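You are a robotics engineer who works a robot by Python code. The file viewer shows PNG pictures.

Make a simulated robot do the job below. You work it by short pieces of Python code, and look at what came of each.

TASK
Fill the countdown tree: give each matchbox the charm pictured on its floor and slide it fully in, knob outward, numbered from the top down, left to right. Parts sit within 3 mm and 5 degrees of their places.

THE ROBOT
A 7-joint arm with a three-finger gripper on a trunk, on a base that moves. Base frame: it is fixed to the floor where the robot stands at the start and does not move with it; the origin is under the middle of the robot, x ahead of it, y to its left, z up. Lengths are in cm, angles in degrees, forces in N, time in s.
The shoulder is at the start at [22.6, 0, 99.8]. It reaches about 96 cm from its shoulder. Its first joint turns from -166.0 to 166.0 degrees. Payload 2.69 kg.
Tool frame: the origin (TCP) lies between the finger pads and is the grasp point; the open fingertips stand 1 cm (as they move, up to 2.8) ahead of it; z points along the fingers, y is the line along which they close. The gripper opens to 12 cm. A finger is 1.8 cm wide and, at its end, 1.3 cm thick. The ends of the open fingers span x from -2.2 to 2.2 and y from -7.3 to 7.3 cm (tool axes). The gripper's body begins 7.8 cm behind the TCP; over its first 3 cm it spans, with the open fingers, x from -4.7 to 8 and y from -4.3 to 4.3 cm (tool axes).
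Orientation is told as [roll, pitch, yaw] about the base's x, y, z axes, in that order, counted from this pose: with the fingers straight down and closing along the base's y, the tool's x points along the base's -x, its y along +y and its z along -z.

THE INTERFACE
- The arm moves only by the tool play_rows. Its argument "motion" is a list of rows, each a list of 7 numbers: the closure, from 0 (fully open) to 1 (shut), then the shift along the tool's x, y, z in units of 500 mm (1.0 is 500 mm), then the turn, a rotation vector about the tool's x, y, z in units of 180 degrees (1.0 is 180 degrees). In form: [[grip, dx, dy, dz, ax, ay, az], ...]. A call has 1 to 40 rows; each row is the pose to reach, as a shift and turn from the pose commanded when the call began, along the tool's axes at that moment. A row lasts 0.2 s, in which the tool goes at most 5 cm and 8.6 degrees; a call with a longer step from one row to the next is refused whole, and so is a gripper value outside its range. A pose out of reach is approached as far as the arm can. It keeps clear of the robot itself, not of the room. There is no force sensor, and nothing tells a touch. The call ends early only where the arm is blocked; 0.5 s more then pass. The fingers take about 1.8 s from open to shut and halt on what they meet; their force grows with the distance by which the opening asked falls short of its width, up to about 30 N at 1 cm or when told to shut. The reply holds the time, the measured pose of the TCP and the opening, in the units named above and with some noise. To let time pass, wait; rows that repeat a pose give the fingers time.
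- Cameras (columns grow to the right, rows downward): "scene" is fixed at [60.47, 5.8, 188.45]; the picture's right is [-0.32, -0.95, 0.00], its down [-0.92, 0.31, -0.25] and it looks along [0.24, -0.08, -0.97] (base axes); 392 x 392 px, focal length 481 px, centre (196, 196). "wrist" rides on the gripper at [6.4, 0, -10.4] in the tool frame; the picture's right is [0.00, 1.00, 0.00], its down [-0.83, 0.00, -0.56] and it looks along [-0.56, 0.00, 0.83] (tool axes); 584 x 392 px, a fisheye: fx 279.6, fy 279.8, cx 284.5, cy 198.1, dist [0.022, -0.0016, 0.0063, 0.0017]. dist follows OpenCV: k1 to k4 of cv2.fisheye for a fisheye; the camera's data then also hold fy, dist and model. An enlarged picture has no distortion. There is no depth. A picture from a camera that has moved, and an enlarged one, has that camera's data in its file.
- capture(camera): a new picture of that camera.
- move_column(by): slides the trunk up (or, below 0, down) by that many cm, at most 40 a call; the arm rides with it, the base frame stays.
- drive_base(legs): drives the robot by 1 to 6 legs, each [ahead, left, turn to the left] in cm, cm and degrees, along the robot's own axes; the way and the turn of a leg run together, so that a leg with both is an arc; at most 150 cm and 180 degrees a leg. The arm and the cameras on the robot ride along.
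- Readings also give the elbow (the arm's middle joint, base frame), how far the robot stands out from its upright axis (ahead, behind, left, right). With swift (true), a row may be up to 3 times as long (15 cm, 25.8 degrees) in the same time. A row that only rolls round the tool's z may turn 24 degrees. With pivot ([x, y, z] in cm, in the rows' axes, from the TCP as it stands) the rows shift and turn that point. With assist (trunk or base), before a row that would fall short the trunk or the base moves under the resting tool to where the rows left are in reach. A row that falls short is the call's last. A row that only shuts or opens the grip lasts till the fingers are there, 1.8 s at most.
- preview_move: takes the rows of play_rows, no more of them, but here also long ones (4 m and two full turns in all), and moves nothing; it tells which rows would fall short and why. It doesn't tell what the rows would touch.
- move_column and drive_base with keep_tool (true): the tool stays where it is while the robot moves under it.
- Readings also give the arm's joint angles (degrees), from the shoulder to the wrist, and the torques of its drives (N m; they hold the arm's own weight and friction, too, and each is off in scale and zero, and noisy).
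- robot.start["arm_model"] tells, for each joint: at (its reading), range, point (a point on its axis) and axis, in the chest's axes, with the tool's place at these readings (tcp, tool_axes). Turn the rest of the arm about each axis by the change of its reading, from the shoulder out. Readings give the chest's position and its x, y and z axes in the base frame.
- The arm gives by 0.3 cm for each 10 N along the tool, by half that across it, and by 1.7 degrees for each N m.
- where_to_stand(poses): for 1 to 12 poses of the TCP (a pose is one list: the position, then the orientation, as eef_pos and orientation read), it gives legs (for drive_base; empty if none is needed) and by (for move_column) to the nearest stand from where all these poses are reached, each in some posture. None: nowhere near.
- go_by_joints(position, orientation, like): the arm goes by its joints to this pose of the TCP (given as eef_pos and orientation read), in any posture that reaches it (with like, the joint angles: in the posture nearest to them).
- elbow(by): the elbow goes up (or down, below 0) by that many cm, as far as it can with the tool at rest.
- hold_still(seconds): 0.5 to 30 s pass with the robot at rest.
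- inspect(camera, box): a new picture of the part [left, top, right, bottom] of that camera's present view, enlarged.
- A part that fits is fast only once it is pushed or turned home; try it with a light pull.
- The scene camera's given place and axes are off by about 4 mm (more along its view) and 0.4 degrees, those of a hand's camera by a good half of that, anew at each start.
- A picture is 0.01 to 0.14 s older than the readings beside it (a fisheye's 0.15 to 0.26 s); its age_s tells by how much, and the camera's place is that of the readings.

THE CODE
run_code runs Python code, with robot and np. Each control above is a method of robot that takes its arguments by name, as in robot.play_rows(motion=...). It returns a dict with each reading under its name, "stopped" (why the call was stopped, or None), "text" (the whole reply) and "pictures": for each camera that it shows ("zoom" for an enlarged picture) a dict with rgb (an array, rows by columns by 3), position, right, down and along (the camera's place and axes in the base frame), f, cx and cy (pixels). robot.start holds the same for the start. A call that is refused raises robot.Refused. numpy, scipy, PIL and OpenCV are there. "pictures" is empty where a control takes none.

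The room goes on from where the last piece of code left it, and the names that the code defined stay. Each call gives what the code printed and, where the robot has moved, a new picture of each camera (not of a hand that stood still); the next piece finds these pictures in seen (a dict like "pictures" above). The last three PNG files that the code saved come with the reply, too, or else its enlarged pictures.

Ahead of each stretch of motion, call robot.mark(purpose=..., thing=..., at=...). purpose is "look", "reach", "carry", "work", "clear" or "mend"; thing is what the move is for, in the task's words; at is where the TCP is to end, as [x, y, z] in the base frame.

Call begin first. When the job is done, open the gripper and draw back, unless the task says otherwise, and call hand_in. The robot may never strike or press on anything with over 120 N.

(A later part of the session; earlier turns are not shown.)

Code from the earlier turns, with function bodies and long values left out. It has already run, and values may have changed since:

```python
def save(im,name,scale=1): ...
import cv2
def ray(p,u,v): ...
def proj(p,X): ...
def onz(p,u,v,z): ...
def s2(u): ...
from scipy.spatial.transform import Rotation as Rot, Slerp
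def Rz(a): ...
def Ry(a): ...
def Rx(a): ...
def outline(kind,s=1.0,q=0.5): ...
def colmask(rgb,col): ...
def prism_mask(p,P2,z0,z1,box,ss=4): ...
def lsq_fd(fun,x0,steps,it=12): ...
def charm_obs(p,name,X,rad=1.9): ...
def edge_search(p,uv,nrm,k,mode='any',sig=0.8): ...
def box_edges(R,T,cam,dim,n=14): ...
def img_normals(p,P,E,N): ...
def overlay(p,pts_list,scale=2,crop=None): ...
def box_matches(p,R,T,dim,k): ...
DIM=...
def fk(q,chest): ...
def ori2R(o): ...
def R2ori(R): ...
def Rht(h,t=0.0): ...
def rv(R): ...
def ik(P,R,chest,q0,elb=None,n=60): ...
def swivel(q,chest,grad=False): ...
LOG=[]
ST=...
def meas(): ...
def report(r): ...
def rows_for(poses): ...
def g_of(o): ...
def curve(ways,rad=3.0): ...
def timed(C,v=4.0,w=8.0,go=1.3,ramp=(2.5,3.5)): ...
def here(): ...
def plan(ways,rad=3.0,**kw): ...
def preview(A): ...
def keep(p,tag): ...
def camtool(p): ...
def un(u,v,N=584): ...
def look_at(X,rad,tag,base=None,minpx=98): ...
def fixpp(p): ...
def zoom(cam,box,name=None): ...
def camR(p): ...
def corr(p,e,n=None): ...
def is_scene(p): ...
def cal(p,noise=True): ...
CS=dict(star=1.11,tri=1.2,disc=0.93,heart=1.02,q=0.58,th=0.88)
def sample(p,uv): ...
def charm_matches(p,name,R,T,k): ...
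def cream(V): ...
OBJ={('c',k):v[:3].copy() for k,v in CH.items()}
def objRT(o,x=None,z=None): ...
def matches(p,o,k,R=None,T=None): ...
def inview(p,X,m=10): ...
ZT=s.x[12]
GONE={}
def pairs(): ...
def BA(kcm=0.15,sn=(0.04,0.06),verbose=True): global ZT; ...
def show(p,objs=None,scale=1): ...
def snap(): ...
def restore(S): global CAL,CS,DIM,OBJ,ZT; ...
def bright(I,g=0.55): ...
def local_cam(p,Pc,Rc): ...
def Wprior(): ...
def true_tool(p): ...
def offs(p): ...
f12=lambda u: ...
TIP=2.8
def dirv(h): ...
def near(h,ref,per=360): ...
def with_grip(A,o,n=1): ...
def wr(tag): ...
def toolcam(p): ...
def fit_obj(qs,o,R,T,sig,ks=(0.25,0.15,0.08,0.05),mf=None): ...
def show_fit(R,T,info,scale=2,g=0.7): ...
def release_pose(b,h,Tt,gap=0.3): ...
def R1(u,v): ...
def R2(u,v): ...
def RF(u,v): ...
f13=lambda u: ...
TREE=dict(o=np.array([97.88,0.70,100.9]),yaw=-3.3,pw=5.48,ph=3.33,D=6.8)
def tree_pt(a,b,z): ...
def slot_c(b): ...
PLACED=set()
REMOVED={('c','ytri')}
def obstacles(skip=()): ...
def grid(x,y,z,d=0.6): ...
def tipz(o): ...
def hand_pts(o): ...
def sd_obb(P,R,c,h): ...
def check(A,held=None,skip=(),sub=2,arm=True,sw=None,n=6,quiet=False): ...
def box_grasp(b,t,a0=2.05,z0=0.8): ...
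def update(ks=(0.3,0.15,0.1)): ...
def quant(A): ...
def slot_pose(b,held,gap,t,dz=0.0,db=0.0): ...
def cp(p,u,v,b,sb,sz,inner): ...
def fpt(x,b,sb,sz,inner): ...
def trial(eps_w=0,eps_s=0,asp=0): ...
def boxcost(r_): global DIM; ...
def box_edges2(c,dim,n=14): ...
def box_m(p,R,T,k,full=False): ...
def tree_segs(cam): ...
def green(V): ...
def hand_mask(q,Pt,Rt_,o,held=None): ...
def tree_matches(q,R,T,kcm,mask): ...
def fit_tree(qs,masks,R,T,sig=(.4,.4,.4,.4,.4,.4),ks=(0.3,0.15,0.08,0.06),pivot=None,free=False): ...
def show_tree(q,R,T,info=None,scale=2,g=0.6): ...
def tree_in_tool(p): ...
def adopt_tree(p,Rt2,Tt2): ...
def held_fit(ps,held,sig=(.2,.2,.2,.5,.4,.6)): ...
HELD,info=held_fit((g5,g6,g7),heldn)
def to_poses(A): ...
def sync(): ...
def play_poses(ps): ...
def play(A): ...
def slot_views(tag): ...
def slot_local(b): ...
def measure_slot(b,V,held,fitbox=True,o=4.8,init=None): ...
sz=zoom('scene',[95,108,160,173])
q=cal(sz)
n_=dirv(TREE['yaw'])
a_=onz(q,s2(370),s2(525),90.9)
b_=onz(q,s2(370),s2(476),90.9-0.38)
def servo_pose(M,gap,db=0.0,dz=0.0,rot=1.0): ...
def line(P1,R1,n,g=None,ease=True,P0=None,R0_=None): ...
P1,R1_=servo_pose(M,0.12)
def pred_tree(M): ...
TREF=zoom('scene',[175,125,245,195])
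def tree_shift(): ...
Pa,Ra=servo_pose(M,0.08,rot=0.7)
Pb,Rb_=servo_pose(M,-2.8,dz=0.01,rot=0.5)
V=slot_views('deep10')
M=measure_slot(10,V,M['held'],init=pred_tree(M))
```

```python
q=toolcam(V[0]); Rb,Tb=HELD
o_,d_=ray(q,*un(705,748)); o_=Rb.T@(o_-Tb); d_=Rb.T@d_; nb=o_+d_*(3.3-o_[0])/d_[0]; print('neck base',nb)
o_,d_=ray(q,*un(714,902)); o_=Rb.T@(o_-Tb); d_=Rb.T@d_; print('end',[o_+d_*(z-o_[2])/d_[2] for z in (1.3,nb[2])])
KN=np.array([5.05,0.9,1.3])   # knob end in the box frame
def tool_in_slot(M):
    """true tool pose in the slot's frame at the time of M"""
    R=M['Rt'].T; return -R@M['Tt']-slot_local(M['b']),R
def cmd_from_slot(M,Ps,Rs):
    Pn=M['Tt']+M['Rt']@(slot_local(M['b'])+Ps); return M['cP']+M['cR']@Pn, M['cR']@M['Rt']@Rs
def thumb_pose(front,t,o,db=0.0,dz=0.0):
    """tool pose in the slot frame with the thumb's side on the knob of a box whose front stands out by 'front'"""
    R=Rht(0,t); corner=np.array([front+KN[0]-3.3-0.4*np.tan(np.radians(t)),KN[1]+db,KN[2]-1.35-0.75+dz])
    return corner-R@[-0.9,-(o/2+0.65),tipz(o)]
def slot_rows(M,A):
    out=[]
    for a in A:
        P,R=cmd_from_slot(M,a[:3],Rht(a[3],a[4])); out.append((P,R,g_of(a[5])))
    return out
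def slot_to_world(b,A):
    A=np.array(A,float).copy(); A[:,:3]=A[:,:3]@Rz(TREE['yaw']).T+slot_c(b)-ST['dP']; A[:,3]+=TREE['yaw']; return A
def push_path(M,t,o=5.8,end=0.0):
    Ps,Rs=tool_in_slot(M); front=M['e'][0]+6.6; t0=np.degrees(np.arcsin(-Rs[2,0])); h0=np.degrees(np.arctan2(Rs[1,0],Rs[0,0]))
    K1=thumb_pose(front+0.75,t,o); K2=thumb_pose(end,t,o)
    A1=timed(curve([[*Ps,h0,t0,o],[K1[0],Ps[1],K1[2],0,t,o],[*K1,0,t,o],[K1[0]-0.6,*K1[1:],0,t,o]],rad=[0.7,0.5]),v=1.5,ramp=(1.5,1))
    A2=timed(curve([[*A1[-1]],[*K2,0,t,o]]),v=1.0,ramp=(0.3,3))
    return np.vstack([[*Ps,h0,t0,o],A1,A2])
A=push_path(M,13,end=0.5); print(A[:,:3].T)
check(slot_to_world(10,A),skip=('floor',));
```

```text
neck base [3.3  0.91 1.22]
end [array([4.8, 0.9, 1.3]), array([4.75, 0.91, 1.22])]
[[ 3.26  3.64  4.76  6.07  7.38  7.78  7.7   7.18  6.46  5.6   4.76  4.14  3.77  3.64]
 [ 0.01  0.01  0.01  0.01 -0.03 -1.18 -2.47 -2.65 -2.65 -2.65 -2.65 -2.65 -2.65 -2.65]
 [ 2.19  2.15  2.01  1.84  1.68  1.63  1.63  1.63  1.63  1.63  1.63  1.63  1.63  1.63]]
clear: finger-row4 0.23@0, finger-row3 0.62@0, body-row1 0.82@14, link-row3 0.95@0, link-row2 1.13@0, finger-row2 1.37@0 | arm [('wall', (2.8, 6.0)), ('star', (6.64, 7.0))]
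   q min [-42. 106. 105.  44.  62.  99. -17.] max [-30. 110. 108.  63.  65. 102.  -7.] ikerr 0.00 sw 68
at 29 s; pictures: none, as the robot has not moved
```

```python
KN=np.array([4.87,0.9,1.28])
A=push_path(M,13,end=0.45); ps=slot_rows(M,A)
ps[0]=(ST['P'].copy(),ST['R'].copy(),ps[0][2])
robot.mark(purpose='work',thing='push matchbox 10 fully in',at=[float(v) for v in ps[-1][0]])
play_poses(ps); print(ST['last']['joint torques'])
def front_views(tag):
    wr(tag); V=[zoom('wrist',b) for b in ([150,100,300,250],[200,170,370,330],[340,150,510,320],[40,150,210,320])]
    return [keep(dict(v,skip=True),tag) for v in V]
FV=front_views('push10'); tree_shift()
save(np.rot90(bright(FV[0]['rgb'],0.6),2),'z1.png',2)
```

```text
t=32.5 pos [101.35   6.23  90.79] ori [0.2, -13.8, 176.5] open 5.87 | dP [ 0.08 -0.33 -0.06] dR [ 0.09  0.14 -0.4 ] | q [-40. 109. 104.  64.  63.  99. -17.] elb [71.82, 15.71, 114.56] chest [33.7, -4.08, 103.72] 
[-0.86, 21.94, -7.57, -3.11, -0.35, 0.29, -0.08]
tree shift cm (right,down,score) [(-0.001, 0.001, 1.0), (-0.001, 0.0, 1.0), (-0.0, 0.001, 1.0), (-0.001, 0.001, 1.0)]
at 33 s; pictures: scene, wrist, z1.png
```

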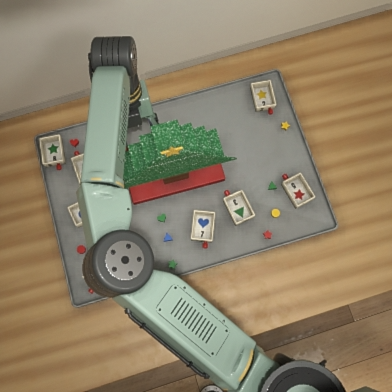

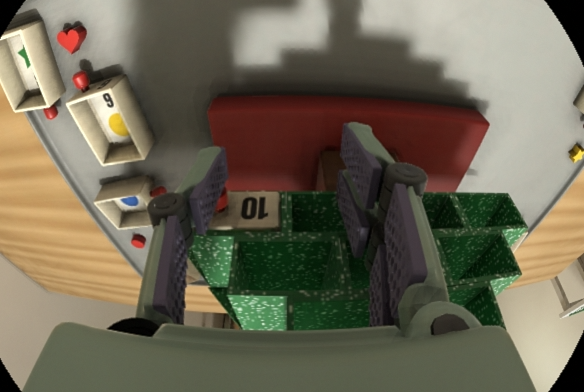

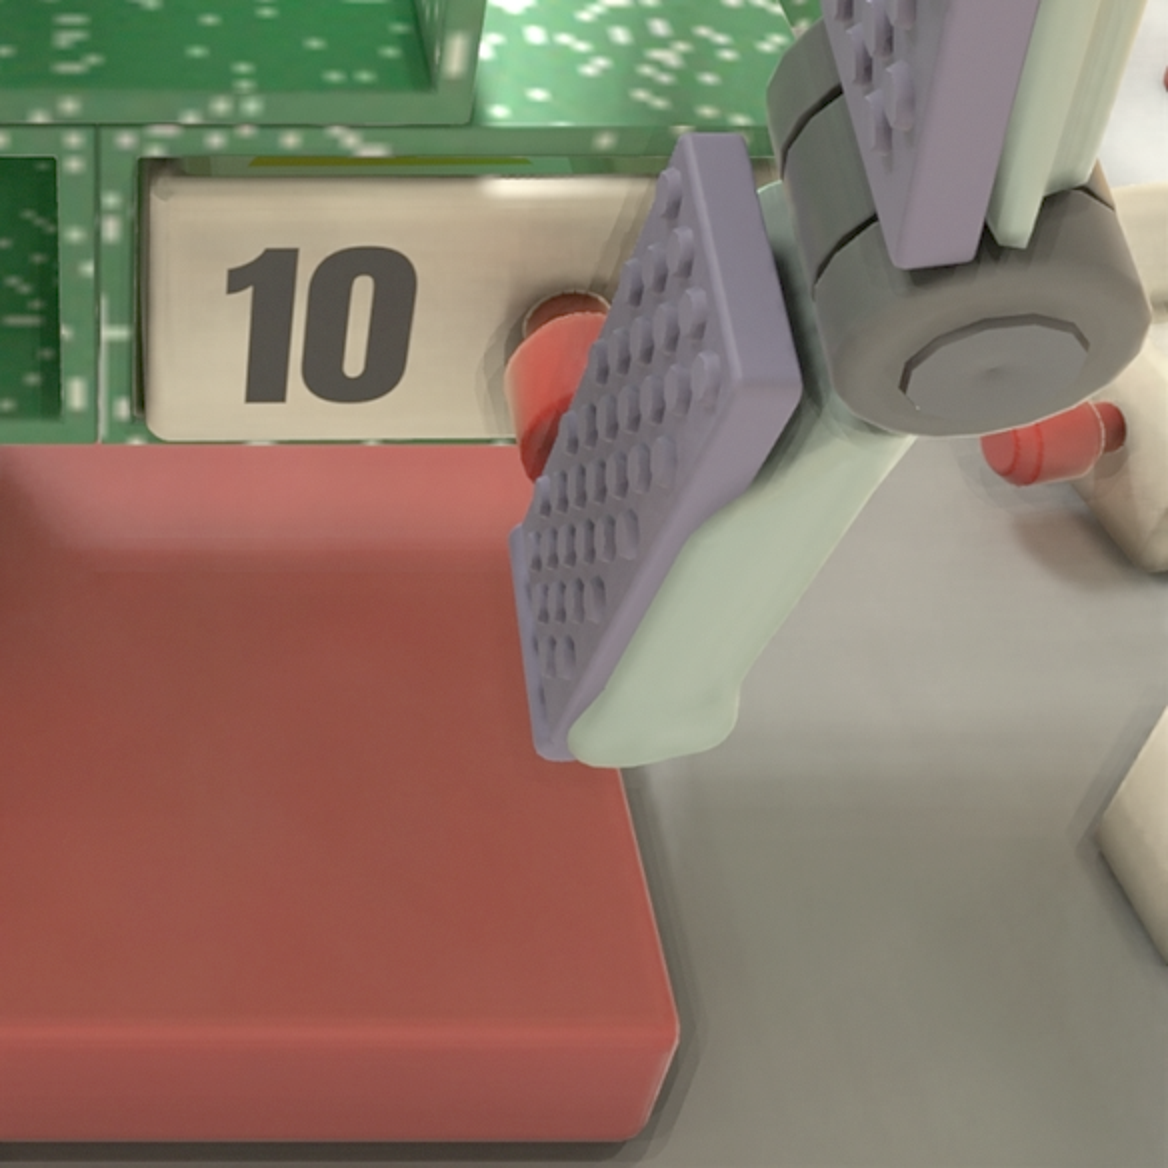

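```python
def front_of(q,b,Rt_,Tt_,guess,mask=None):
    def mf(q,R,T,k):
        Pl,Q,nr,ok,P0,K,D=box_m(q,R,T,k,True); ok&=(K=='rb')&(P0[:,0]>3.2)
        if mask is not None: ok&=mask[np.clip(Q[:,1].astype(int),0,583),np.clip(Q[:,0].astype(int),0,583)]==0
        return Pl,Q,nr,ok
    T0=Tt_+Rt_@(slot_local(b)+[guess-3.3,0,-1.35])
    R,T,info=fit_obj([q],None,Rt_,T0,[1,1e-3,1e-3,1e-3,1e-3,1e-3],ks=(0.3,0.15,0.06),mf=mf)
    return guess+info['x'][0],info['n']
def measure_front(b,FV,init,guess,o=5.8):
    qs=[toolcam(p) for p in FV]; Rt_,Tt_=init
    boxpose=(Rt_,Tt_+Rt_@(slot_local(b)+[guess-3.3,0,-1.35])); masks=[]
    for q in qs:
        m=hand_mask(q,np.zeros(3),np.eye(3),o)
        for bb in PLACED:
            g_=guess if bb==b else 0
            for P in (grid((0,g_+.1),(-2.4,2.4),(-1.4,1.3),9),grid((g_,g_+1.7),(.2,1.6),(-.7,.7),9)):
                X=(P+slot_local(bb))@Rt_.T+Tt_; cv2.fillConvexPoly(m,cv2.convexHull(np.clip(proj(q,X),-2e4,2e4).astype(np.int32)),1)
        masks.append(m)
    Rt_,Tt_,ti=fit_tree(qs[1:],masks[1:],Rt_,Tt_,sig=(.2,.2,.2,.3,.3,.3),pivot=slot_local(b))
    f,n=front_of(qs[0],b,Rt_,Tt_,guess)
    M=dict(b=b,Rt=Rt_,Tt=Tt_,qs=qs,ti=ti,cP=ST['P'].copy(),cR=ST['R'].copy(),front=f)
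    Ps,Rs=tool_in_slot(M); t=np.degrees(np.arcsin(-Rs[2,0])); fth=Ps[0]-thumb_pose(0,t,o)[0]
    print('front %.3f (n=%d), by the thumb %.3f, thumb off knob'%(f,n,fth),(Ps-thumb_pose(f,t,o))[1:],'| tree',ti['x'][:6],ti['sd'][:3],ti['n'],'%.2f'%ti['res'])
    return M
PLACED.add(10)
MF=measure_front(10,FV,pred_tree(M),0.45)
save(np.hstack([show_tree(q,MF['Rt'],MF['Tt'],MF['ti'],1.35) for q in MF['qs'][1:3]]),'z1.png')
```

```text
front 0.339 (n=4), by the thumb 0.331, thumb off knob [ 0.1  -0.02] | tree [ 0.11 -0.1   0.01  0.08 -0.49  0.02] [0.02 0.   0.01] 40 0.51
at 33 s; pictures: z1.png
```

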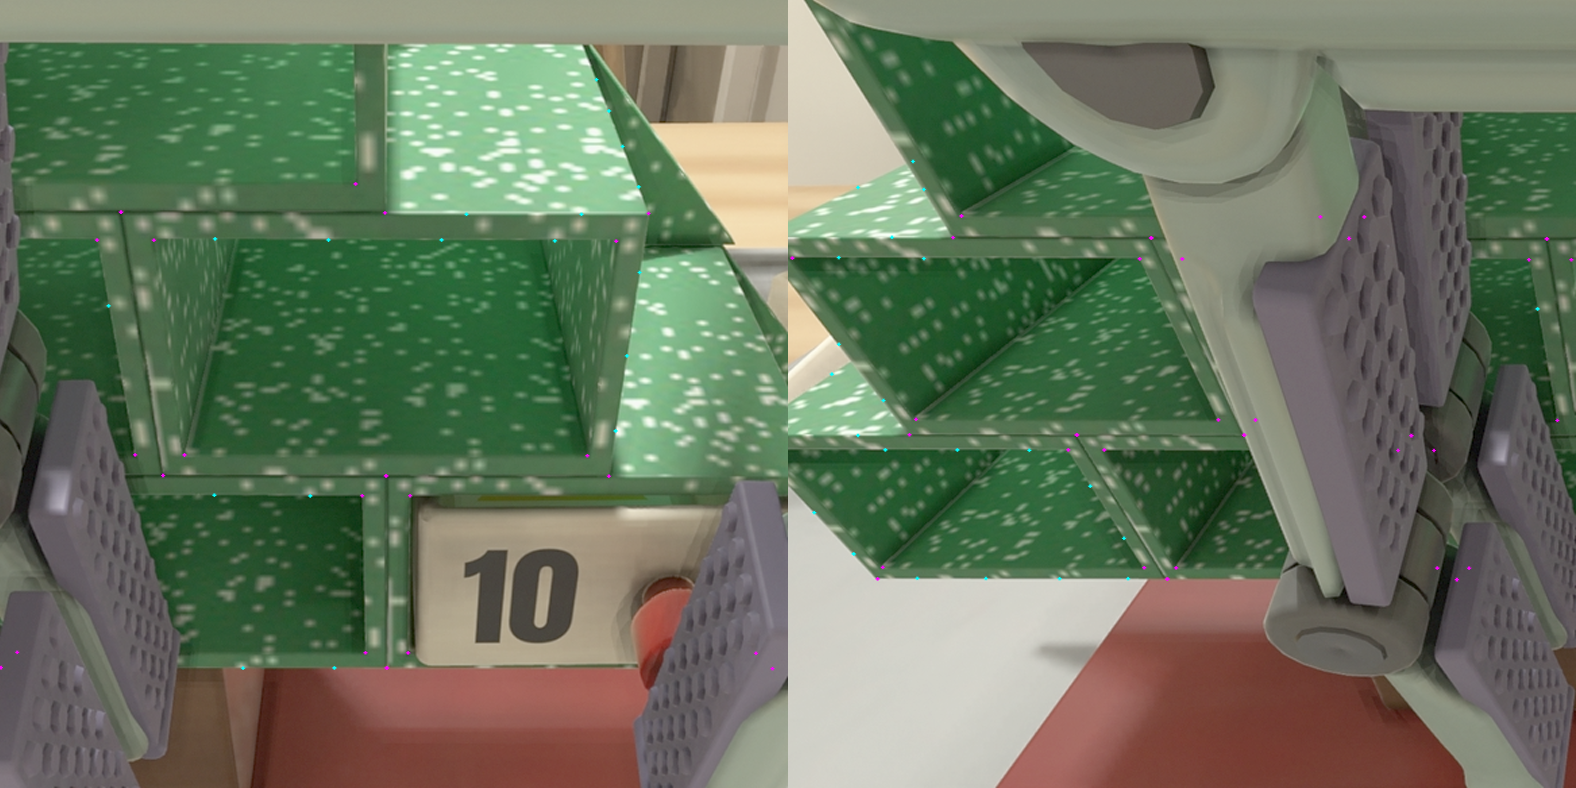

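```python
def shift_slot(M,d): return ST['P']+M['cR']@M['Rt']@np.array(d,float)
P1=shift_slot(MF,[-(MF['front']+0.13),0,0])
robot.mark(purpose='work',thing='push matchbox 10 fully in',at=[float(v) for v in P1])
play_poses(line(P1,ST['R'],2)); print(ST['last']['joint torques'])
FV=front_views('home10'); tree_shift(); MF=measure_front(10,FV,pred_tree(MF),0.0)
save(np.rot90(bright(FV[0]['rgb'],0.6),2),'z1.png',2)
```

```text
t=33.2 pos [101.07   6.23  90.71] ori [0.2, -13.5, 176.3] open 5.87 | dP [ 0.27 -0.35 -0.14] dR [ 0.08 -0.16 -0.6 ] | q [-41. 109. 104.  65.  62.  99. -18.] elb [71.69, 15.92, 114.65] chest [33.74, -4.09, 103.72] 
[-1.82, 21.4, -7.03, -2.7, -0.45, 1.38, -0.17]
tree shift cm (right,down,score) [(-0.001, 0.002, 1.0), (-0.0, 0.001, 1.0), (-0.0, 0.001, 1.0), (-0.001, 0.002, 1.0)]
front 0.029 (n=9), by the thumb 0.007, thumb off knob [-0.05 -0.02] | tree [-0.15  0.15  0.01  0.1   0.09  0.11] [0.02 0.01 0.01] 36 0.50
at 33 s; pictures: scene, wrist, z1.png
```

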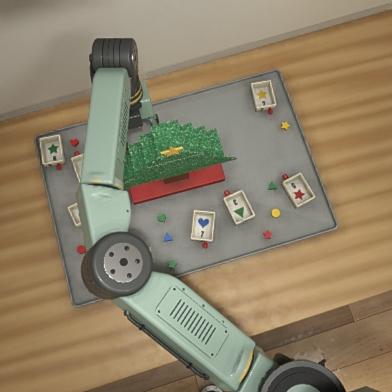

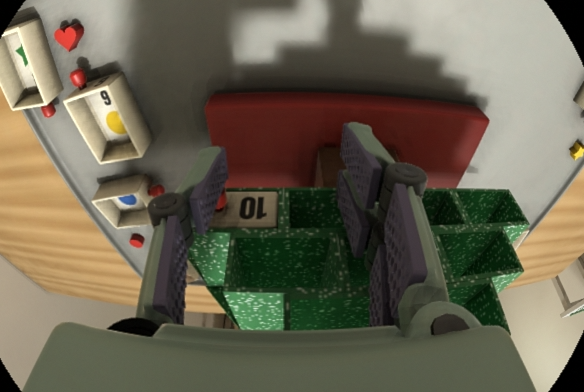

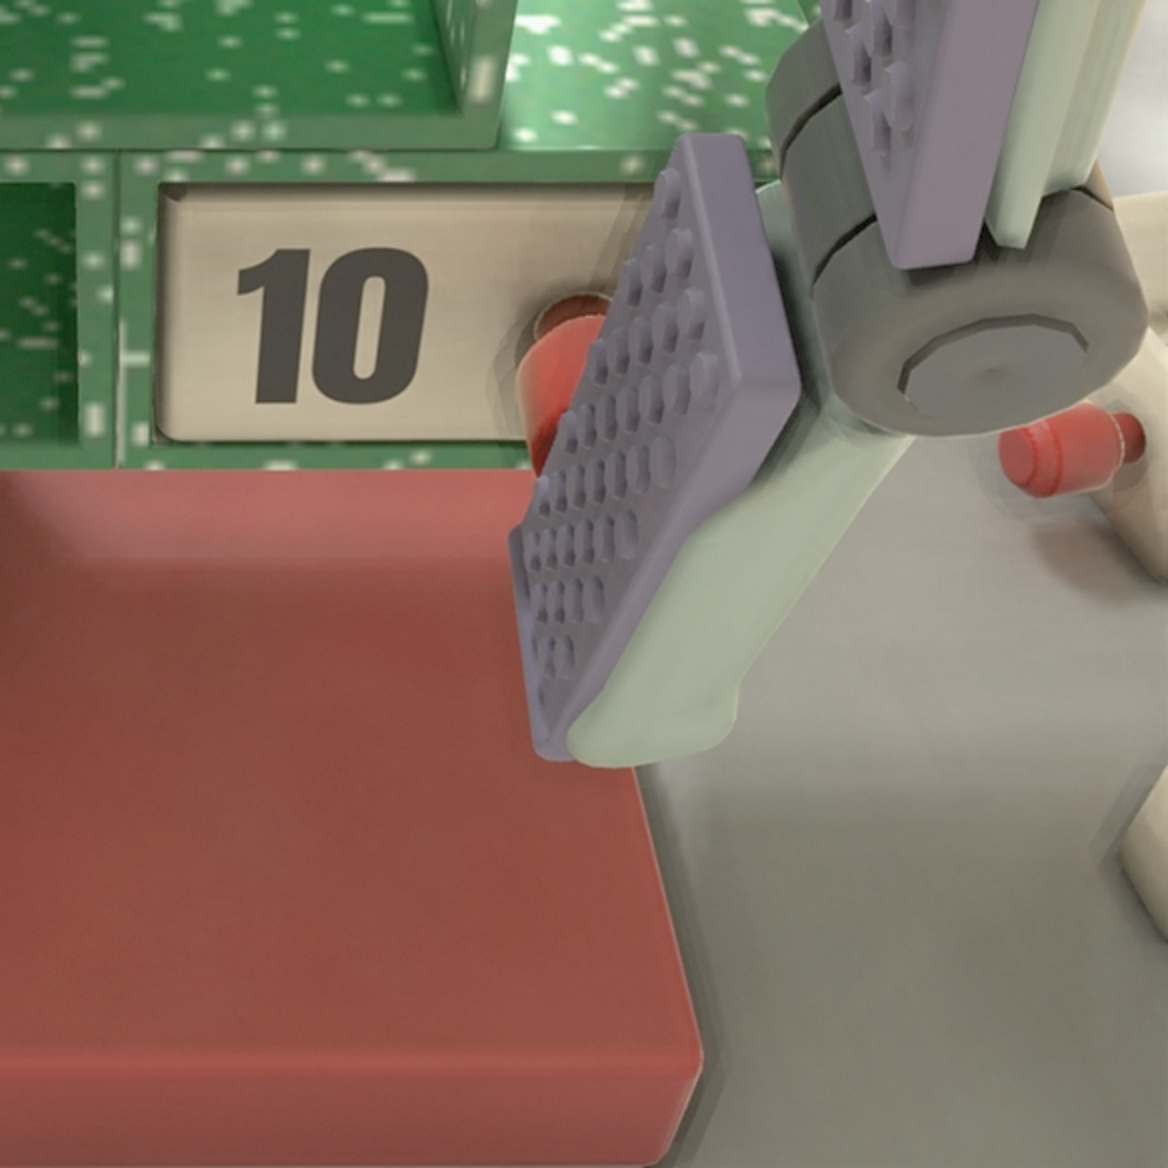

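```python
P1=shift_slot(MF,[-0.2,0,0])
robot.mark(purpose='work',thing='press matchbox 10 home',at=[float(v) for v in P1])
play_poses(line(P1,ST['R'],2)); print(ST['last']['joint torques'])
FV=front_views('press10'); tree_shift(); MF=measure_front(10,FV,pred_tree(MF),0.0)
save(np.rot90(bright(FV[0]['rgb'],0.6),2),'z1.png',1.5)
```

```text
t=33.9 pos [100.73   6.18  90.84] ori [0.1, -13.4, 176.2] open 5.87 | dP [ 0.13 -0.41 -0.01] dR [ 0.17 -0.26 -0.72] | q [-42. 110. 104.  66.  62.  99. -18.] elb [71.67, 16.32, 114.87] chest [33.73, -4.08, 103.72] 
[-1.6, 20.8, -7.14, -2.46, -0.66, 1.52, -0.15]
tree shift cm (right,down,score) [(-0.016, 0.025, 0.93), (0.003, -0.001, 0.99), (0.024, 0.006, 0.99), (-0.001, 0.066, 0.94)]
front -0.003 (n=9), by the thumb -0.048, thumb off knob [-0.1  -0.01] | tree [-0.17  0.02 -0.    0.06  0.15  0.47] [0.02 0.01 0.01] 35 0.51
at 34 s; pictures: scene, wrist, z1.png
```

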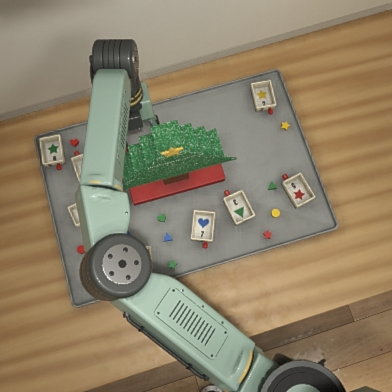

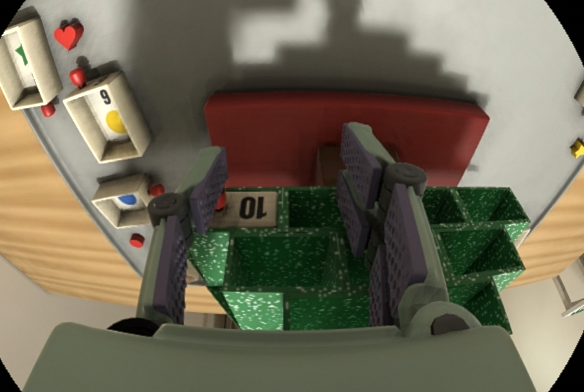

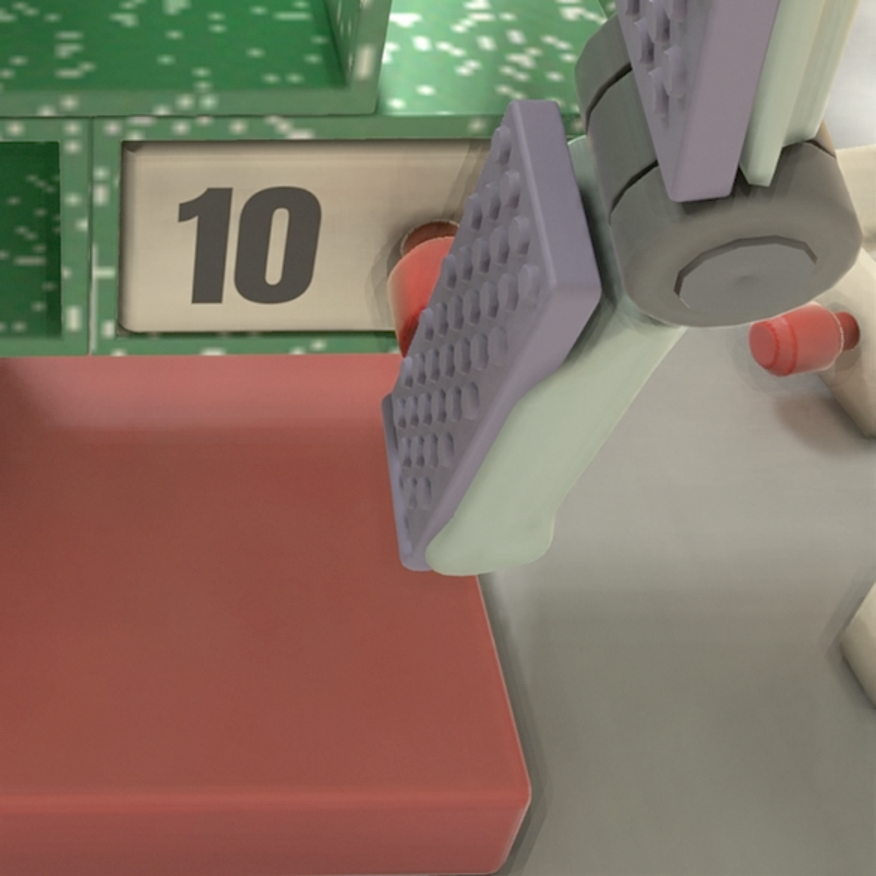

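```python
TREE['yaw']=-3.0; TREE['o']=TREE['o']+[-0.07,0,0]
def charm_grasp(name,h,shift=0.0,ztip=0.4):
    c=OBJ[('c',name)]; kind=name[1:]; O=outline(kind,CS[kind],CS['q'])@Rz(c[2])[:2,:2].T
    u=dirv(h+90)[:2]; v=dirv(h)[:2]; s=O@u; w=s.max()-s.min(); mid=(s.max()+s.min())/2
    lat=0.0
    if kind=='heart': lat=((O@v)[s.argmax()]+(O@v)[s.argmin()])/2
    return np.r_[c[:2]+u*mid+v*(lat+shift),ZT+ztip+TIP],w
def scan(name,hs,o=None):
    out=[]
    for h in hs:
        G,w=charm_grasp(name,h); dsave=ST['dP']; ST['dP']=np.zeros(3)
        res=check(np.array([[*G,h,0,o or w+1.1]]),skip=(('c',name),'floor'),arm=False,quiet=True); ST['dP']=dsave
        out.append('%.0f: %s %.2f'%(h,res[0][0][1],res[0][1][0]))
    print(name,out)
scan('rdisc',[-46,-31,-16,0,15])
def leave(n=2.3,up=1.6):
    return ST['P']+dirv(TREE['yaw'])*n+[0,0,up]
hg=-16.2; G,w=charm_grasp('rdisc',hg); dP=np.array([0,-0.2,0.1]); L=leave()
A=plan([[*L,ST['h'],13,5.8],[102.5,19,93,-8,8,5.0],[93,25,91,-14,2,3.6],[*(G-dP+[0,0,4]),hg,0,3.1]],rad=[1.2,5,5])
print(len(A),preview(A)); check(A,skip=('floor',));
```

```text
rdisc ['-46: bheart 1.14', '-31: bheart 0.54', '-16: bheart 0.54', '0: bheart 0.92', '15: rim 0.94']
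12 every row is in reach
clear: finger-knob10 -0.48@0, finger-row4 -0.18@0, body-row1 -0.13@0, finger-row3 0.37@0, link-row3 0.57@0, link-row2 0.90@0 | arm [('wall', (6.04, 2.0)), ('star', (7.71, 0.0))]
   q min [-89. 109.  97.  57.  62.  79. -19.] max [-38. 113. 104. 103.  69. 101.   6.] ikerr 0.00 sw 68
at 34 s; pictures: scene, wrist
```

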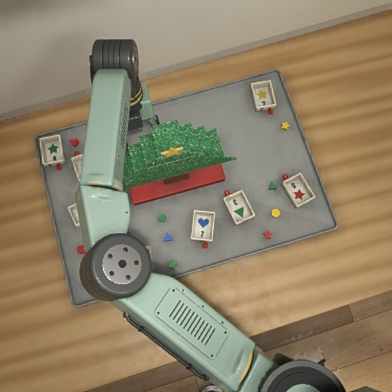

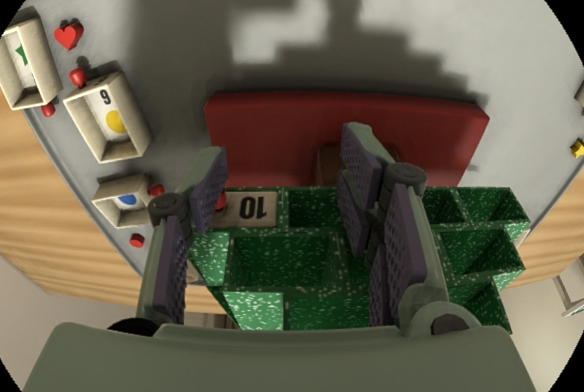

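```python
_check0=check
def check(A,held=None,skip=(),first=0,**kw):
    if first:
        sv=(ST['P'].copy(),ST['h'],ST['t'],ST['g']); a=A[first-1]; ST['P'],ST['h'],ST['t'],ST['g']=a[:3],a[3],a[4],g_of(a[5])
        try: return _check0(A[first:],held,skip,**kw)
        finally: ST['P'],ST['h'],ST['t'],ST['g']=sv
    return _check0(A,held,skip,**kw)
ST['dP']=np.array([0.15,-0.3,0.05])
L=leave(2.9,1.6); h0=ST['h']
A=plan([[*L,h0,13,5.8],[102.8,19,93,-8,8,5.0],[93,25,91,-14,2,3.6],[*(G-dP+[0,0,4]),hg,0,3.0]],rad=[1.2,5,5],ramp=(3.5,3.5))
print(A[:4]); res=check(A,skip=('floor',),first=1,sub=4)
```

```text
[[101.08   6.57  91.12  -3.12  13.55   5.8 ]
 [102.5    6.5   91.9   -3.12  13.23   5.8 ]
 [103.39   8.49  92.54  -3.92  12.19   5.67]
 [103.18  12.18  92.7   -5.35  10.72   5.43]]
clear: finger-knob10 -0.23@0, finger-row4 0.25@0, body-row1 0.28@0, finger-row3 0.68@0, link-row3 0.99@0, link-row2 1.20@0 | arm [('wall', (5.77, 2.0)), ('star', (7.94, 0.0))]
   q min [-89. 109.  97.  56.  62.  79. -18.] max [-38. 113. 105. 102.  69. 101.   6.] ikerr 0.00 sw 68
at 34 s; pictures: none, as the robot has not moved
```

```python
_obs0=obstacles
def obstacles(skip=()):
    O=_obs0(skip)
    return [(n,R,c-R@[0.11,0,0],[0.79,0.6,0.6]) if n.startswith('knob') else (n,R,c,h) for n,R,c,h in O]
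def leave_ways(n=2.9,up=1.6):
    o=here()[5]; return [[*leave(1.3,0),ST['h'],ST['t'],o],[*leave(n,up),ST['h'],min(ST['t'],13),o]]
A=plan(leave_ways()+[[102.8,19,93,-8,8,5.0],[93,25,91,-14,2,3.6],[*(G-dP+[0,0,4]),hg,0,3.0]],rad=[0.6,1.2,5,5],ramp=(3.5,3.5))
check(A,skip=('floor',),first=2,sub=4)
robot.mark(purpose='clear',thing='matchbox 10',at=[float(v) for v in leave(2.9,1.6)])
robot.mark(purpose='reach',thing='red disc charm',at=[float(v) for v in G])
play(A)
def hover_views(tag,X,rad,others=3):
    p=wr(tag); v=look_at(X,rad,tag); q=cal(p); c=[]
    for o in OBJ:
        if o in REMOVED: continue
        Y=np.r_[OBJ[o][:2],ZT+1]; d=np.linalg.norm(Y-X)
        if d<1.5 or (Y-q['position'])@q['along']<2: continue
        u,w=proj(q,Y)
        if 50<u<534 and 40<w<310 and not(170<u<400 and w>150): c.append((d,o,Y))
    for d,o,Y in sorted(c,key=lambda a:a[0])[:others]: look_at(Y,4.6 if o[0]=='b' else 2.5,tag)
    return v
v=hover_views('hov_rdisc',np.r_[OBJ[('c','rdisc')][:2],ZT+.5],2.5); dP,dR=update(); print(OBJ[('c','rdisc')]); save(show(v,scale=1.5),'z1.png')
```

```text
clear: finger-knob10 0.76@2.5, finger-row4 1.46@3, body-row1 1.75@0, finger-row3 1.92@2.2, finger-1 2.02@11, link-row3 2.22@2.5 | arm [('wall', (5.73, 1.0)), ('star', (8.04, 0.0))]
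   q min [-89. 109.  97.  56.  63.  79. -16.] max [-38. 113. 105. 102.  69. 101.   6.] ikerr 0.00 sw 68
t=36.9 pos [83.51 26.55 87.3 ] ori [-0.2, 0.1, 163.7] open 3.02 | dP [ 0.21 -0.13 -0.22] dR [ 0.16 -0.15 -0.1 ] | q [-90. 107.  93. 102.  74.  83.   5.] elb [47.8, 30.03, 113.75] chest [33.69, -3.92, 103.48] 
110 med res px 0.28 S [-0.55 -0.15 -0.25 -0.3  -0.22  0.27] W [ 0.13 -0.27  0.07  0.06 -0.28  0.12] sdW [0.03 0.03 0.03 0.06 0.06 0.06] ZT 80.43+-0.06 bias [-0.2  -0.25] {'L': 6.626, 'W': 4.819, 'H': 2.595, 't': 0.3, 'r': 0.08, 'rv': 0.25, 'rt': 0.14, 'rb': 0.15, 'star': 1.093, 'tri': 1.21, 'disc': 0.926, 'heart': 1.041, 'q': 0.58, 'th': 1.068}
stop noise [-0.04 -0.13  0.08 -0.14  0.27  0.1 ] offs [ 0.33 -0.15 -0.17] [-0.23 -0.07  0.  ]
[ 83.26  26.44 -26.85]
at 37 s; pictures: scene, wrist, z1.png
```

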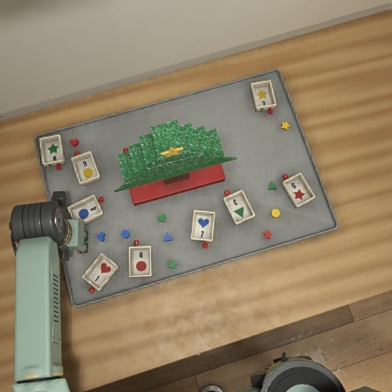

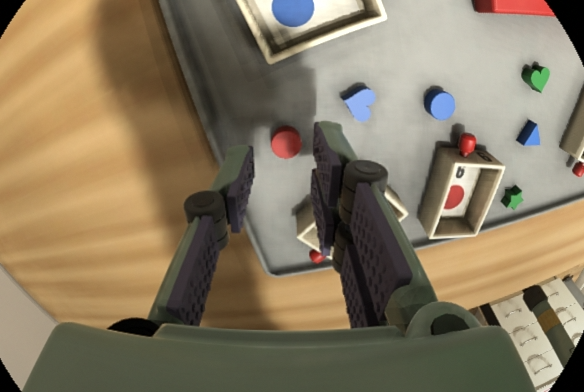

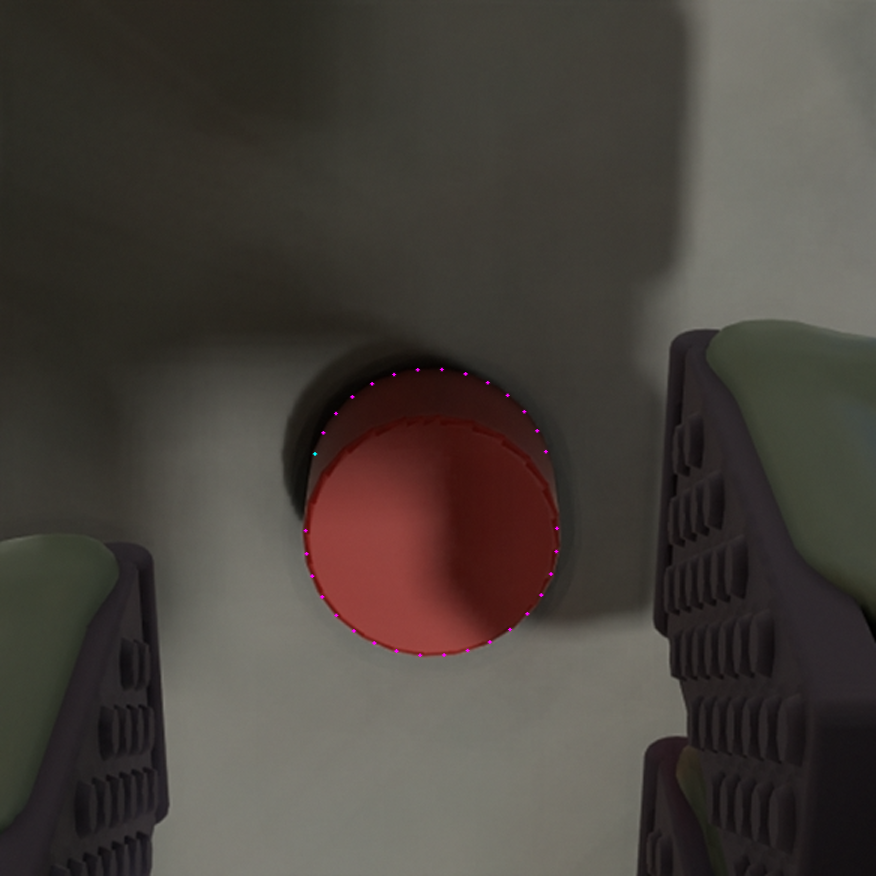

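```python
_upd0=update
def update(ks=(0.3,0.15,0.1)):
    r=_upd0(ks); DIM.update(L=6.6,W=4.8,H=2.6); return r
DIM.update(L=6.6,W=4.8,H=2.6)
NAME={'r':'red','g':'green','b':'blue','y':'yellow'}; KIND={'star':'star','tri':'triangle','disc':'disc','heart':'heart'}
def cname(n): return '%s %s charm'%(NAME[n[0]],KIND[n[1:]])
fl=lambda v:[round(float(x),2) for x in v]
def grab_charm(name,h,shift=0.0,ztip=0.4,squeeze=0.4,sub=0.0):
    dP,dR=ST['dP'],ST['dR']; G,w=charm_grasp(name,h,shift,ztip); o=here()[5]; Gc=G-dP; hc=h-dR[2]
    A=plan([[*(Gc+[0,0,2.4]),hc,0,o],[*Gc,hc,0,o]],rad=1.5,v=2.0,ramp=(1.5,3))
    res=check(A,skip=(('c',name),),n=4); assert res[0][1][0]>0.1,'too close'
    robot.mark(purpose='reach',thing=cname(name),at=fl(Gc))
    r=play(with_grip(A,w-sub-squeeze)); GONE[('c',name)]=len(LOG); REMOVED.add(('c',name))
    wr('grip_'+name); g=keep(dict(zoom('wrist',[235,105,345,215]),skip=True),'grip_'+name)
    Rg=Rht(h,0); Ro,To=objRT(('c',name))
    Rt,Tt,info=fit_obj([toolcam(g)],('c',name),Rg.T@Ro,Rg.T@(To-G),[.3,.3,.15,.3,.3,1e-3 if 'disc' in name else 6])
    print('width %.2f opening %.2f | charm in tool'%(w,r['opening']),Tt,'moved',info['x'],info['n'])
    save(show_fit(Rt,Tt,info,1.2),'z1.png')
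    return dict(name=name,R=Rt,T=Tt,ok=abs(r['opening']-(w-sub))<0.25)
def charm_release_h(C,b):
    if 'disc' in C['name']: return near(OBJ[('b',b)][2],ST['h'])
    up=Rht(0)@C['R'][:,0]; a=np.degrees(np.arctan2(up[1],up[0])); per={'star':72,'tri':120,'heart':360}[C['name'][1:]]
    hb=near(OBJ[('b',b)][2],C.get('href',ST['h']))
    return near(OBJ[('b',b)][2]+180-a,hb,per)
def carry_charm(C,b,hr,vias=None,dP=None,lift=5.0,go=True):
    dP=ST['dP'] if dP is None else dP; Pr=release_pose(b,hr,C['T'],0.4)-dP; o=here()[5]; P=ST['P']; hc=hr-ST['dR'][2]
    d=Pr-P; d[2]=0; u=d/np.linalg.norm(d)
    ways=[[P[0],P[1],P[2]+lift,ST['h'],0,o]]+[[*v[:4],0,o] for v in (vias or [])]+[[*(Pr-u*1.0+[0,0,lift-3]),hc,0,o],[*Pr,hc,0,o]]
    A=plan(ways,rad=[2.5]+[6]*len(vias or [])+[2.5],v=3.6); res=check(A,skip=('floor',),first=1,n=5); print(len(A),'rows')
    if not go: print(preview(A)); return A
    assert res[0][1][0]>0.2
    robot.mark(purpose='carry',thing='%s to matchbox %d'%(cname(C['name']),b),at=fl(Pr)); play(A)
    v=hover_views('rel%d'%b,np.r_[OBJ[('b',b)][:2],ZT+1.5],4.6,2); update()
    Pt,Rtl=true_tool(v); R,T=objRT(('b',b)); e=R.T@(Pt+Rtl@C['T']-T); C['e']=e; C['over']=Pt[2]-TIP-ZT-2.6
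    print('charm in box frame',e,'tips over rim %.2f'%C['over']); save(show(v,scale=1.3),'z2.png')
C=grab_charm('rdisc',-16.2,sub=0.09)
if C['ok']: carry_charm(C,9,charm_release_h(C,9))
```

```text
clear: finger-floor 0.38@5, finger-bheart 0.53@3.5, finger-rim 0.98@4, finger-1 1.02@5 | arm [('panel', (17.2, 5.0)), ('row3', (18.01, 5.0))]
   q min [-89. 105.  93. 102.  74.  81.   3.] max [-89. 107.  96. 104.  77.  83.   5.] ikerr 0.00 sw 75
t=39.0 pos [83.03 26.34 83.8 ] ori [0.0, 0.0, 163.8] open 1.84 | dP [ 0.11 -0.25  0.  ] dR [0. 0. 0.] | q [-90. 105.  96. 104.  77.  80.   4.] elb [47.62, 30.81, 112.45] chest [33.69, -3.92, 103.48] 
width 1.85 opening 1.84 | charm in tool [0.09 0.03 3.2 ] moved [ 0.09 -0.02 -0.    0.04  0.02  0.  ] 25
clear: finger-9 0.42@8, finger-bheart 1.31@0, finger-1 1.63@0, finger-rim 1.77@0, finger-k9 2.50@8 | arm [('star', (15.38, 8.0)), ('panel', (15.83, 8.0))]
   q min [-97. 105.  86. 103.  72.  80. -15.] max [-89. 109.  96. 129.  76.  84.   4.] ikerr 0.00 sw 74
9 rows
t=41.1 pos [75.03 14.82 86.39] ori [-0.2, 0.0, 163.6] open 1.84 | dP [ 0.05 -0.16 -0.01] dR [ 0.19 -0.06 -0.38] | q [-97. 107.  87. 129.  75.  82. -15.] elb [43.06, 30.39, 113.82] chest [33.69, -3.92, 103.5] 
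113 med res px 0.28 S [-0.53 -0.12 -0.22 -0.28 -0.22  0.26] W [ 0.13 -0.27  0.07  0.07 -0.28  0.11] sdW [0.02 0.03 0.03 0.06 0.06 0.06] ZT 80.43+-0.06 bias [-0.22 -0.26] {'L': 6.626, 'W': 4.819, 'H': 2.593, 't': 0.3, 'r': 0.08, 'rv': 0.25, 'rt': 0.14, 'rb': 0.15, 'star': 1.096, 'tri': 1.217, 'disc': 0.926, 'heart': 1.042, 'q': 0.58, 'th': 1.066}
stop noise [-0.1   0.02 -0.03 -0.01 -0.08 -0.04] offs [ 0.23 -0.23  0.12] [ 0.05 -0.22 -0.18]
charm in box frame [-0.93 -0.07  2.88] tips over rim 0.68
at 41 s; pictures: scene, wrist, z1.png, z2.png
```

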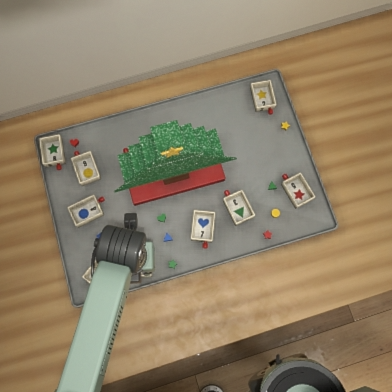

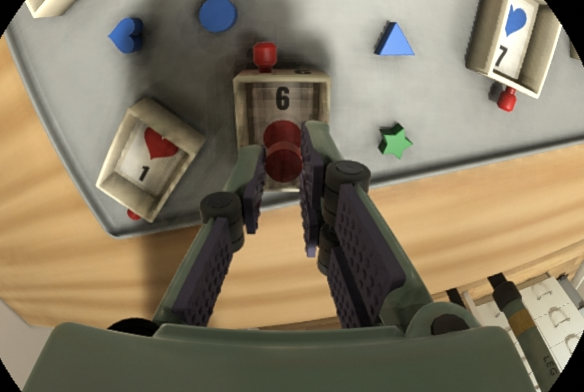

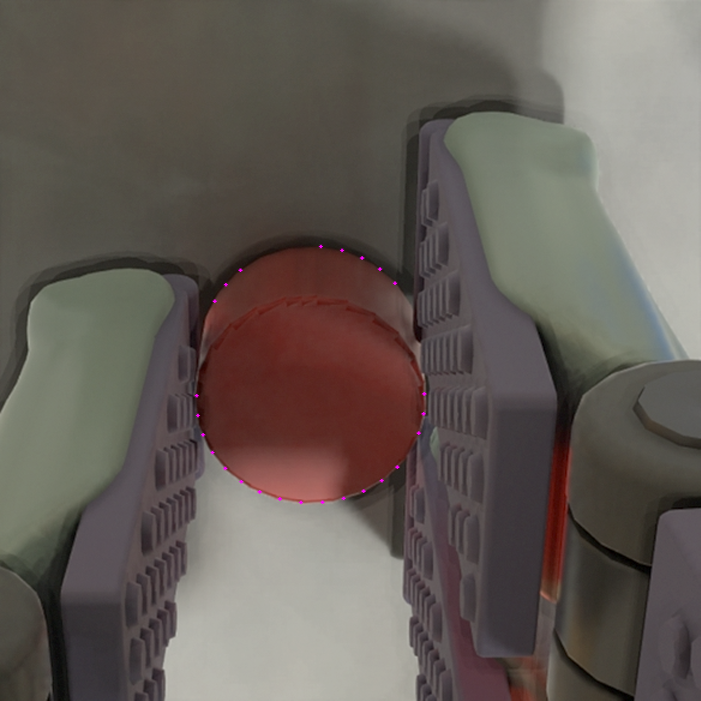

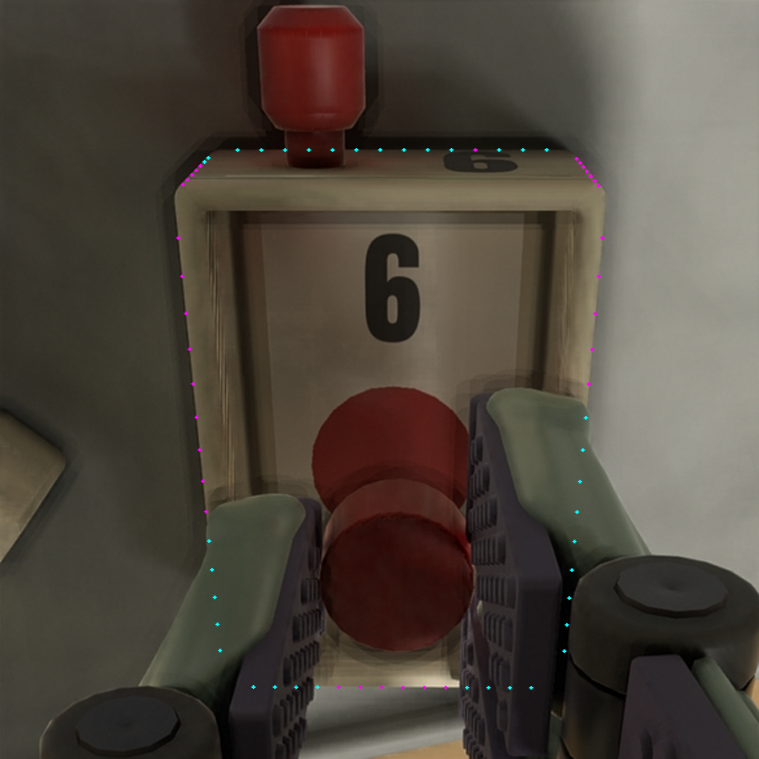

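```python
def release_charm(C,b,wide=2.9):
    R,T=objRT(('b',b)); e=C['e']; a0=here(); d=R@np.array([-0.85-e[0],-e[1],min(0,0.28-C['over'])])
    a0[:3]+=d
    robot.mark(purpose='carry',thing='%s into matchbox %d'%(cname(C['name']),b),at=fl(a0[:3]))
    A=np.array([a0]) if np.linalg.norm(d)>0.15 else np.zeros((0,6))
    a1=a0.copy() if len(A) else here(); a1[5]=wide
    play(np.vstack([A,a1]))
def plan_box_grab(b,t,o=6.2,z0=0.8,a0=2.05,stop=False,db=0.0):
    dP,dR=ST['dP'],ST['dR']; Pg,hg,heldn=box_grasp(b,t,a0,z0); hg=near(hg,ST['h']); hc=hg-dR[2]; Pc=Pg-dP+db*dirv(hg+90); P=ST['P']
    top=Pc+[0,0,2.6-z0+1.1]; mid=(P+top)/2; mid[2]=max(P[2]+0.5,top[2]-0.1)
    ways=[[*mid,(ST['h']+hc)/2,t/2,(here()[5]+o)/2+0.3],[*top,hc,t,o]]
    A=plan(ways+([] if stop else [[*Pc,hc,t,o]]),rad=[1.0,0.6][:len(ways)-stop],v=2.0,go=1.1,ramp=(1.5,3))
    res=check(A,n=5,first=1); return A,heldn,Pc,res
def close_box(b,A,heldn,Pc):
    robot.mark(purpose='reach',thing='matchbox %d'%b,at=fl(Pc))
    r=play(with_grip(A,4.2)); GONE[('b',b)]=len(LOG); REMOVED.add(('b',b))
    wr('grip%d'%b); V=[keep(dict(zoom('wrist',bx),skip=True),'grip%d'%b) for bx in ([190,85,380,275],[228,205,340,317],[228,100,340,212])]
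    held,info=held_fit(V,heldn,(.3,.3,.3,.5,.4,1)); print('box in hand: moved',info['x'],info['sd'][:3],info['n'],'%.2f'%info['res'],'opening',r['opening'])
    q,Pl,Q,nr,sg=info['Ms'][0]; q2=dict(q); q2['rgb']=bright(q['rgb'],0.7); save(np.rot90(overlay(q2,[proj(q,Pl@held[0].T+held[1])],1.5),2),'z1.png')
    return held
release_charm(C,9)
A,heldn,Pc,res=plan_box_grab(9,15); print(len(A))
if res[0][1][0]>0.2: HELD=close_box(9,A,heldn,Pc)
```

```text
t=41.8 pos [75.09 14.62 86.03] ori [0.0, -0.1, 163.8] open 2.84 | dP [ 0.01 -0.41  0.03] dR [ 0.03  0.1  -0.18] | q [-97. 107.  87. 129.  75.  82. -16.] elb [42.89, 30.54, 113.84] chest [33.68, -3.92, 103.5] 
clear: finger-9 0.27@0, finger-floor 0.35@6, finger-btri 0.90@6, finger-1 1.55@1.5, finger-k9 1.58@5.5 | arm [('star', (6.19, 6.0)), ('panel', (6.37, 6.0))]
   q min [-95. 104.  87. 116.  71.  83. -19.] max [-79. 107.  94. 128.  75.  96. -16.] ikerr 0.00 sw 76
7
t=44.2 pos [78.9  13.84 83.79] ori [0.2, -14.9, 163.7] open 4.79 | dP [ 0.26 -0.13 -0.01] dR [-0.21 -0.04 -0.32] | q [-79. 108.  97. 116.  72.  90. -17.] elb [53.66, 28.82, 114.31] chest [33.67, -3.92, 103.51] 
box in hand: moved [0.23 0.01 0.08 0.4  0.36 0.39] [0.01 0.01 0.01] 70 0.42 opening 4.79
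at 44 s; pictures: scene, wrist, z1.png
```

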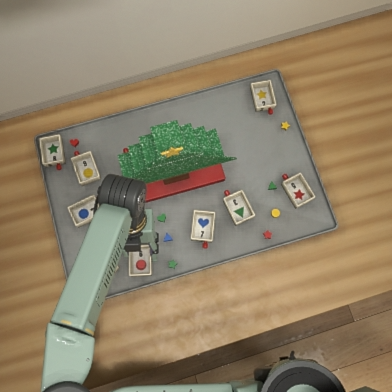

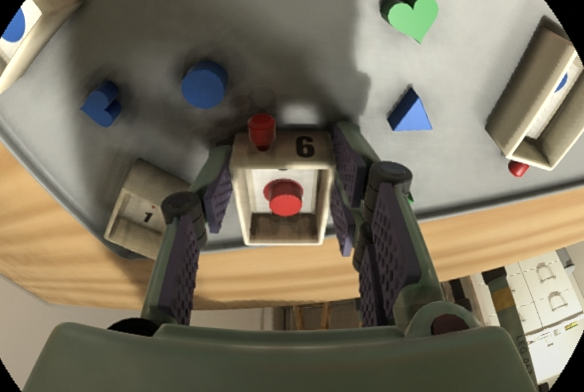

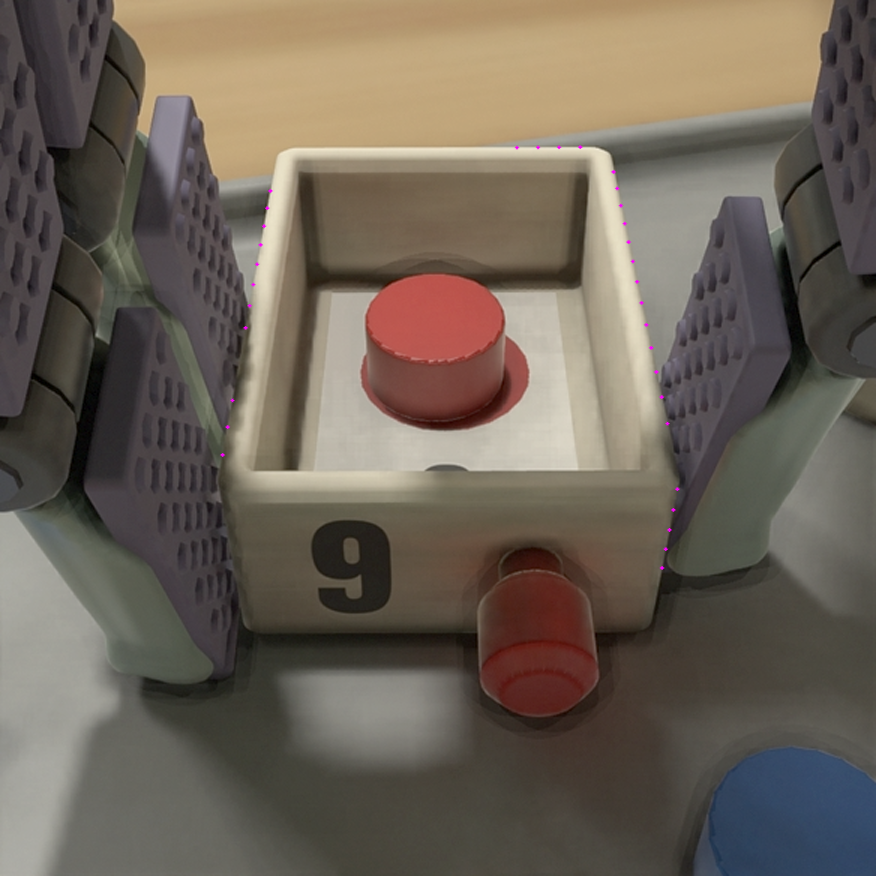

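```python
DPT=np.array([0.38,-0.32,0.0]); DRT=-0.15   # true minus commanded, near the tree's face
def plan_carry_box(b,held,t,vias,rad,gap=0.75,side=None,first=1,lift=5.0):
    Ps,hs=slot_pose(b,held,gap,t); o=here()[5]; P=ST['P']; hc=near(hs-DRT,vias[-1][3])
    ways=[[P[0],P[1],P[2]+lift,ST['h']+np.clip(vias[0][3]-ST['h'],-4,4),t,o]]+[[*v,t,o] for v in vias]
    if side is not None: ways.append([*(slot_pose(b,held,gap+0.7,t,side[1],side[0])[0]-DPT),hc,t,o])
    ways.append([*(Ps-DPT),hc,t,o])
    A=plan(ways,rad=[2.5]+list(rad)+([1.5] if side is not None else []),v=3.6,ramp=(2.5,4.5)); ST['dP']=DPT.copy()
    print(len(A),'rows;',preview(A)); check(A,held,skip=('floor',),first=first,n=7); return A
A=plan_carry_box(9,HELD,15,[[90,19,94.5,-10],[104.6,17,94.5,-3],[105.2,8,94.3,-3]],[6,5,3],side=(1.0,0.9))
```

```text
17 rows; every row is in reach
clear: box-knob10 0.48@12.5, box-row4 0.67@10.5, box-row3 0.81@16, finger-panel 0.82@5.5, box-bdisc 1.06@0, box-rim 1.42@0, body-panel 1.55@0 | arm [('wall', (2.67, 13.0)), ('star', (5.9, 16.0))]
   q min [-79. 106.  92.  35.  65.  91. -19.] max [-29. 112. 105. 116.  71. 110.   2.] ikerr 0.00 sw 71
at 44 s; pictures: scene, wrist
```

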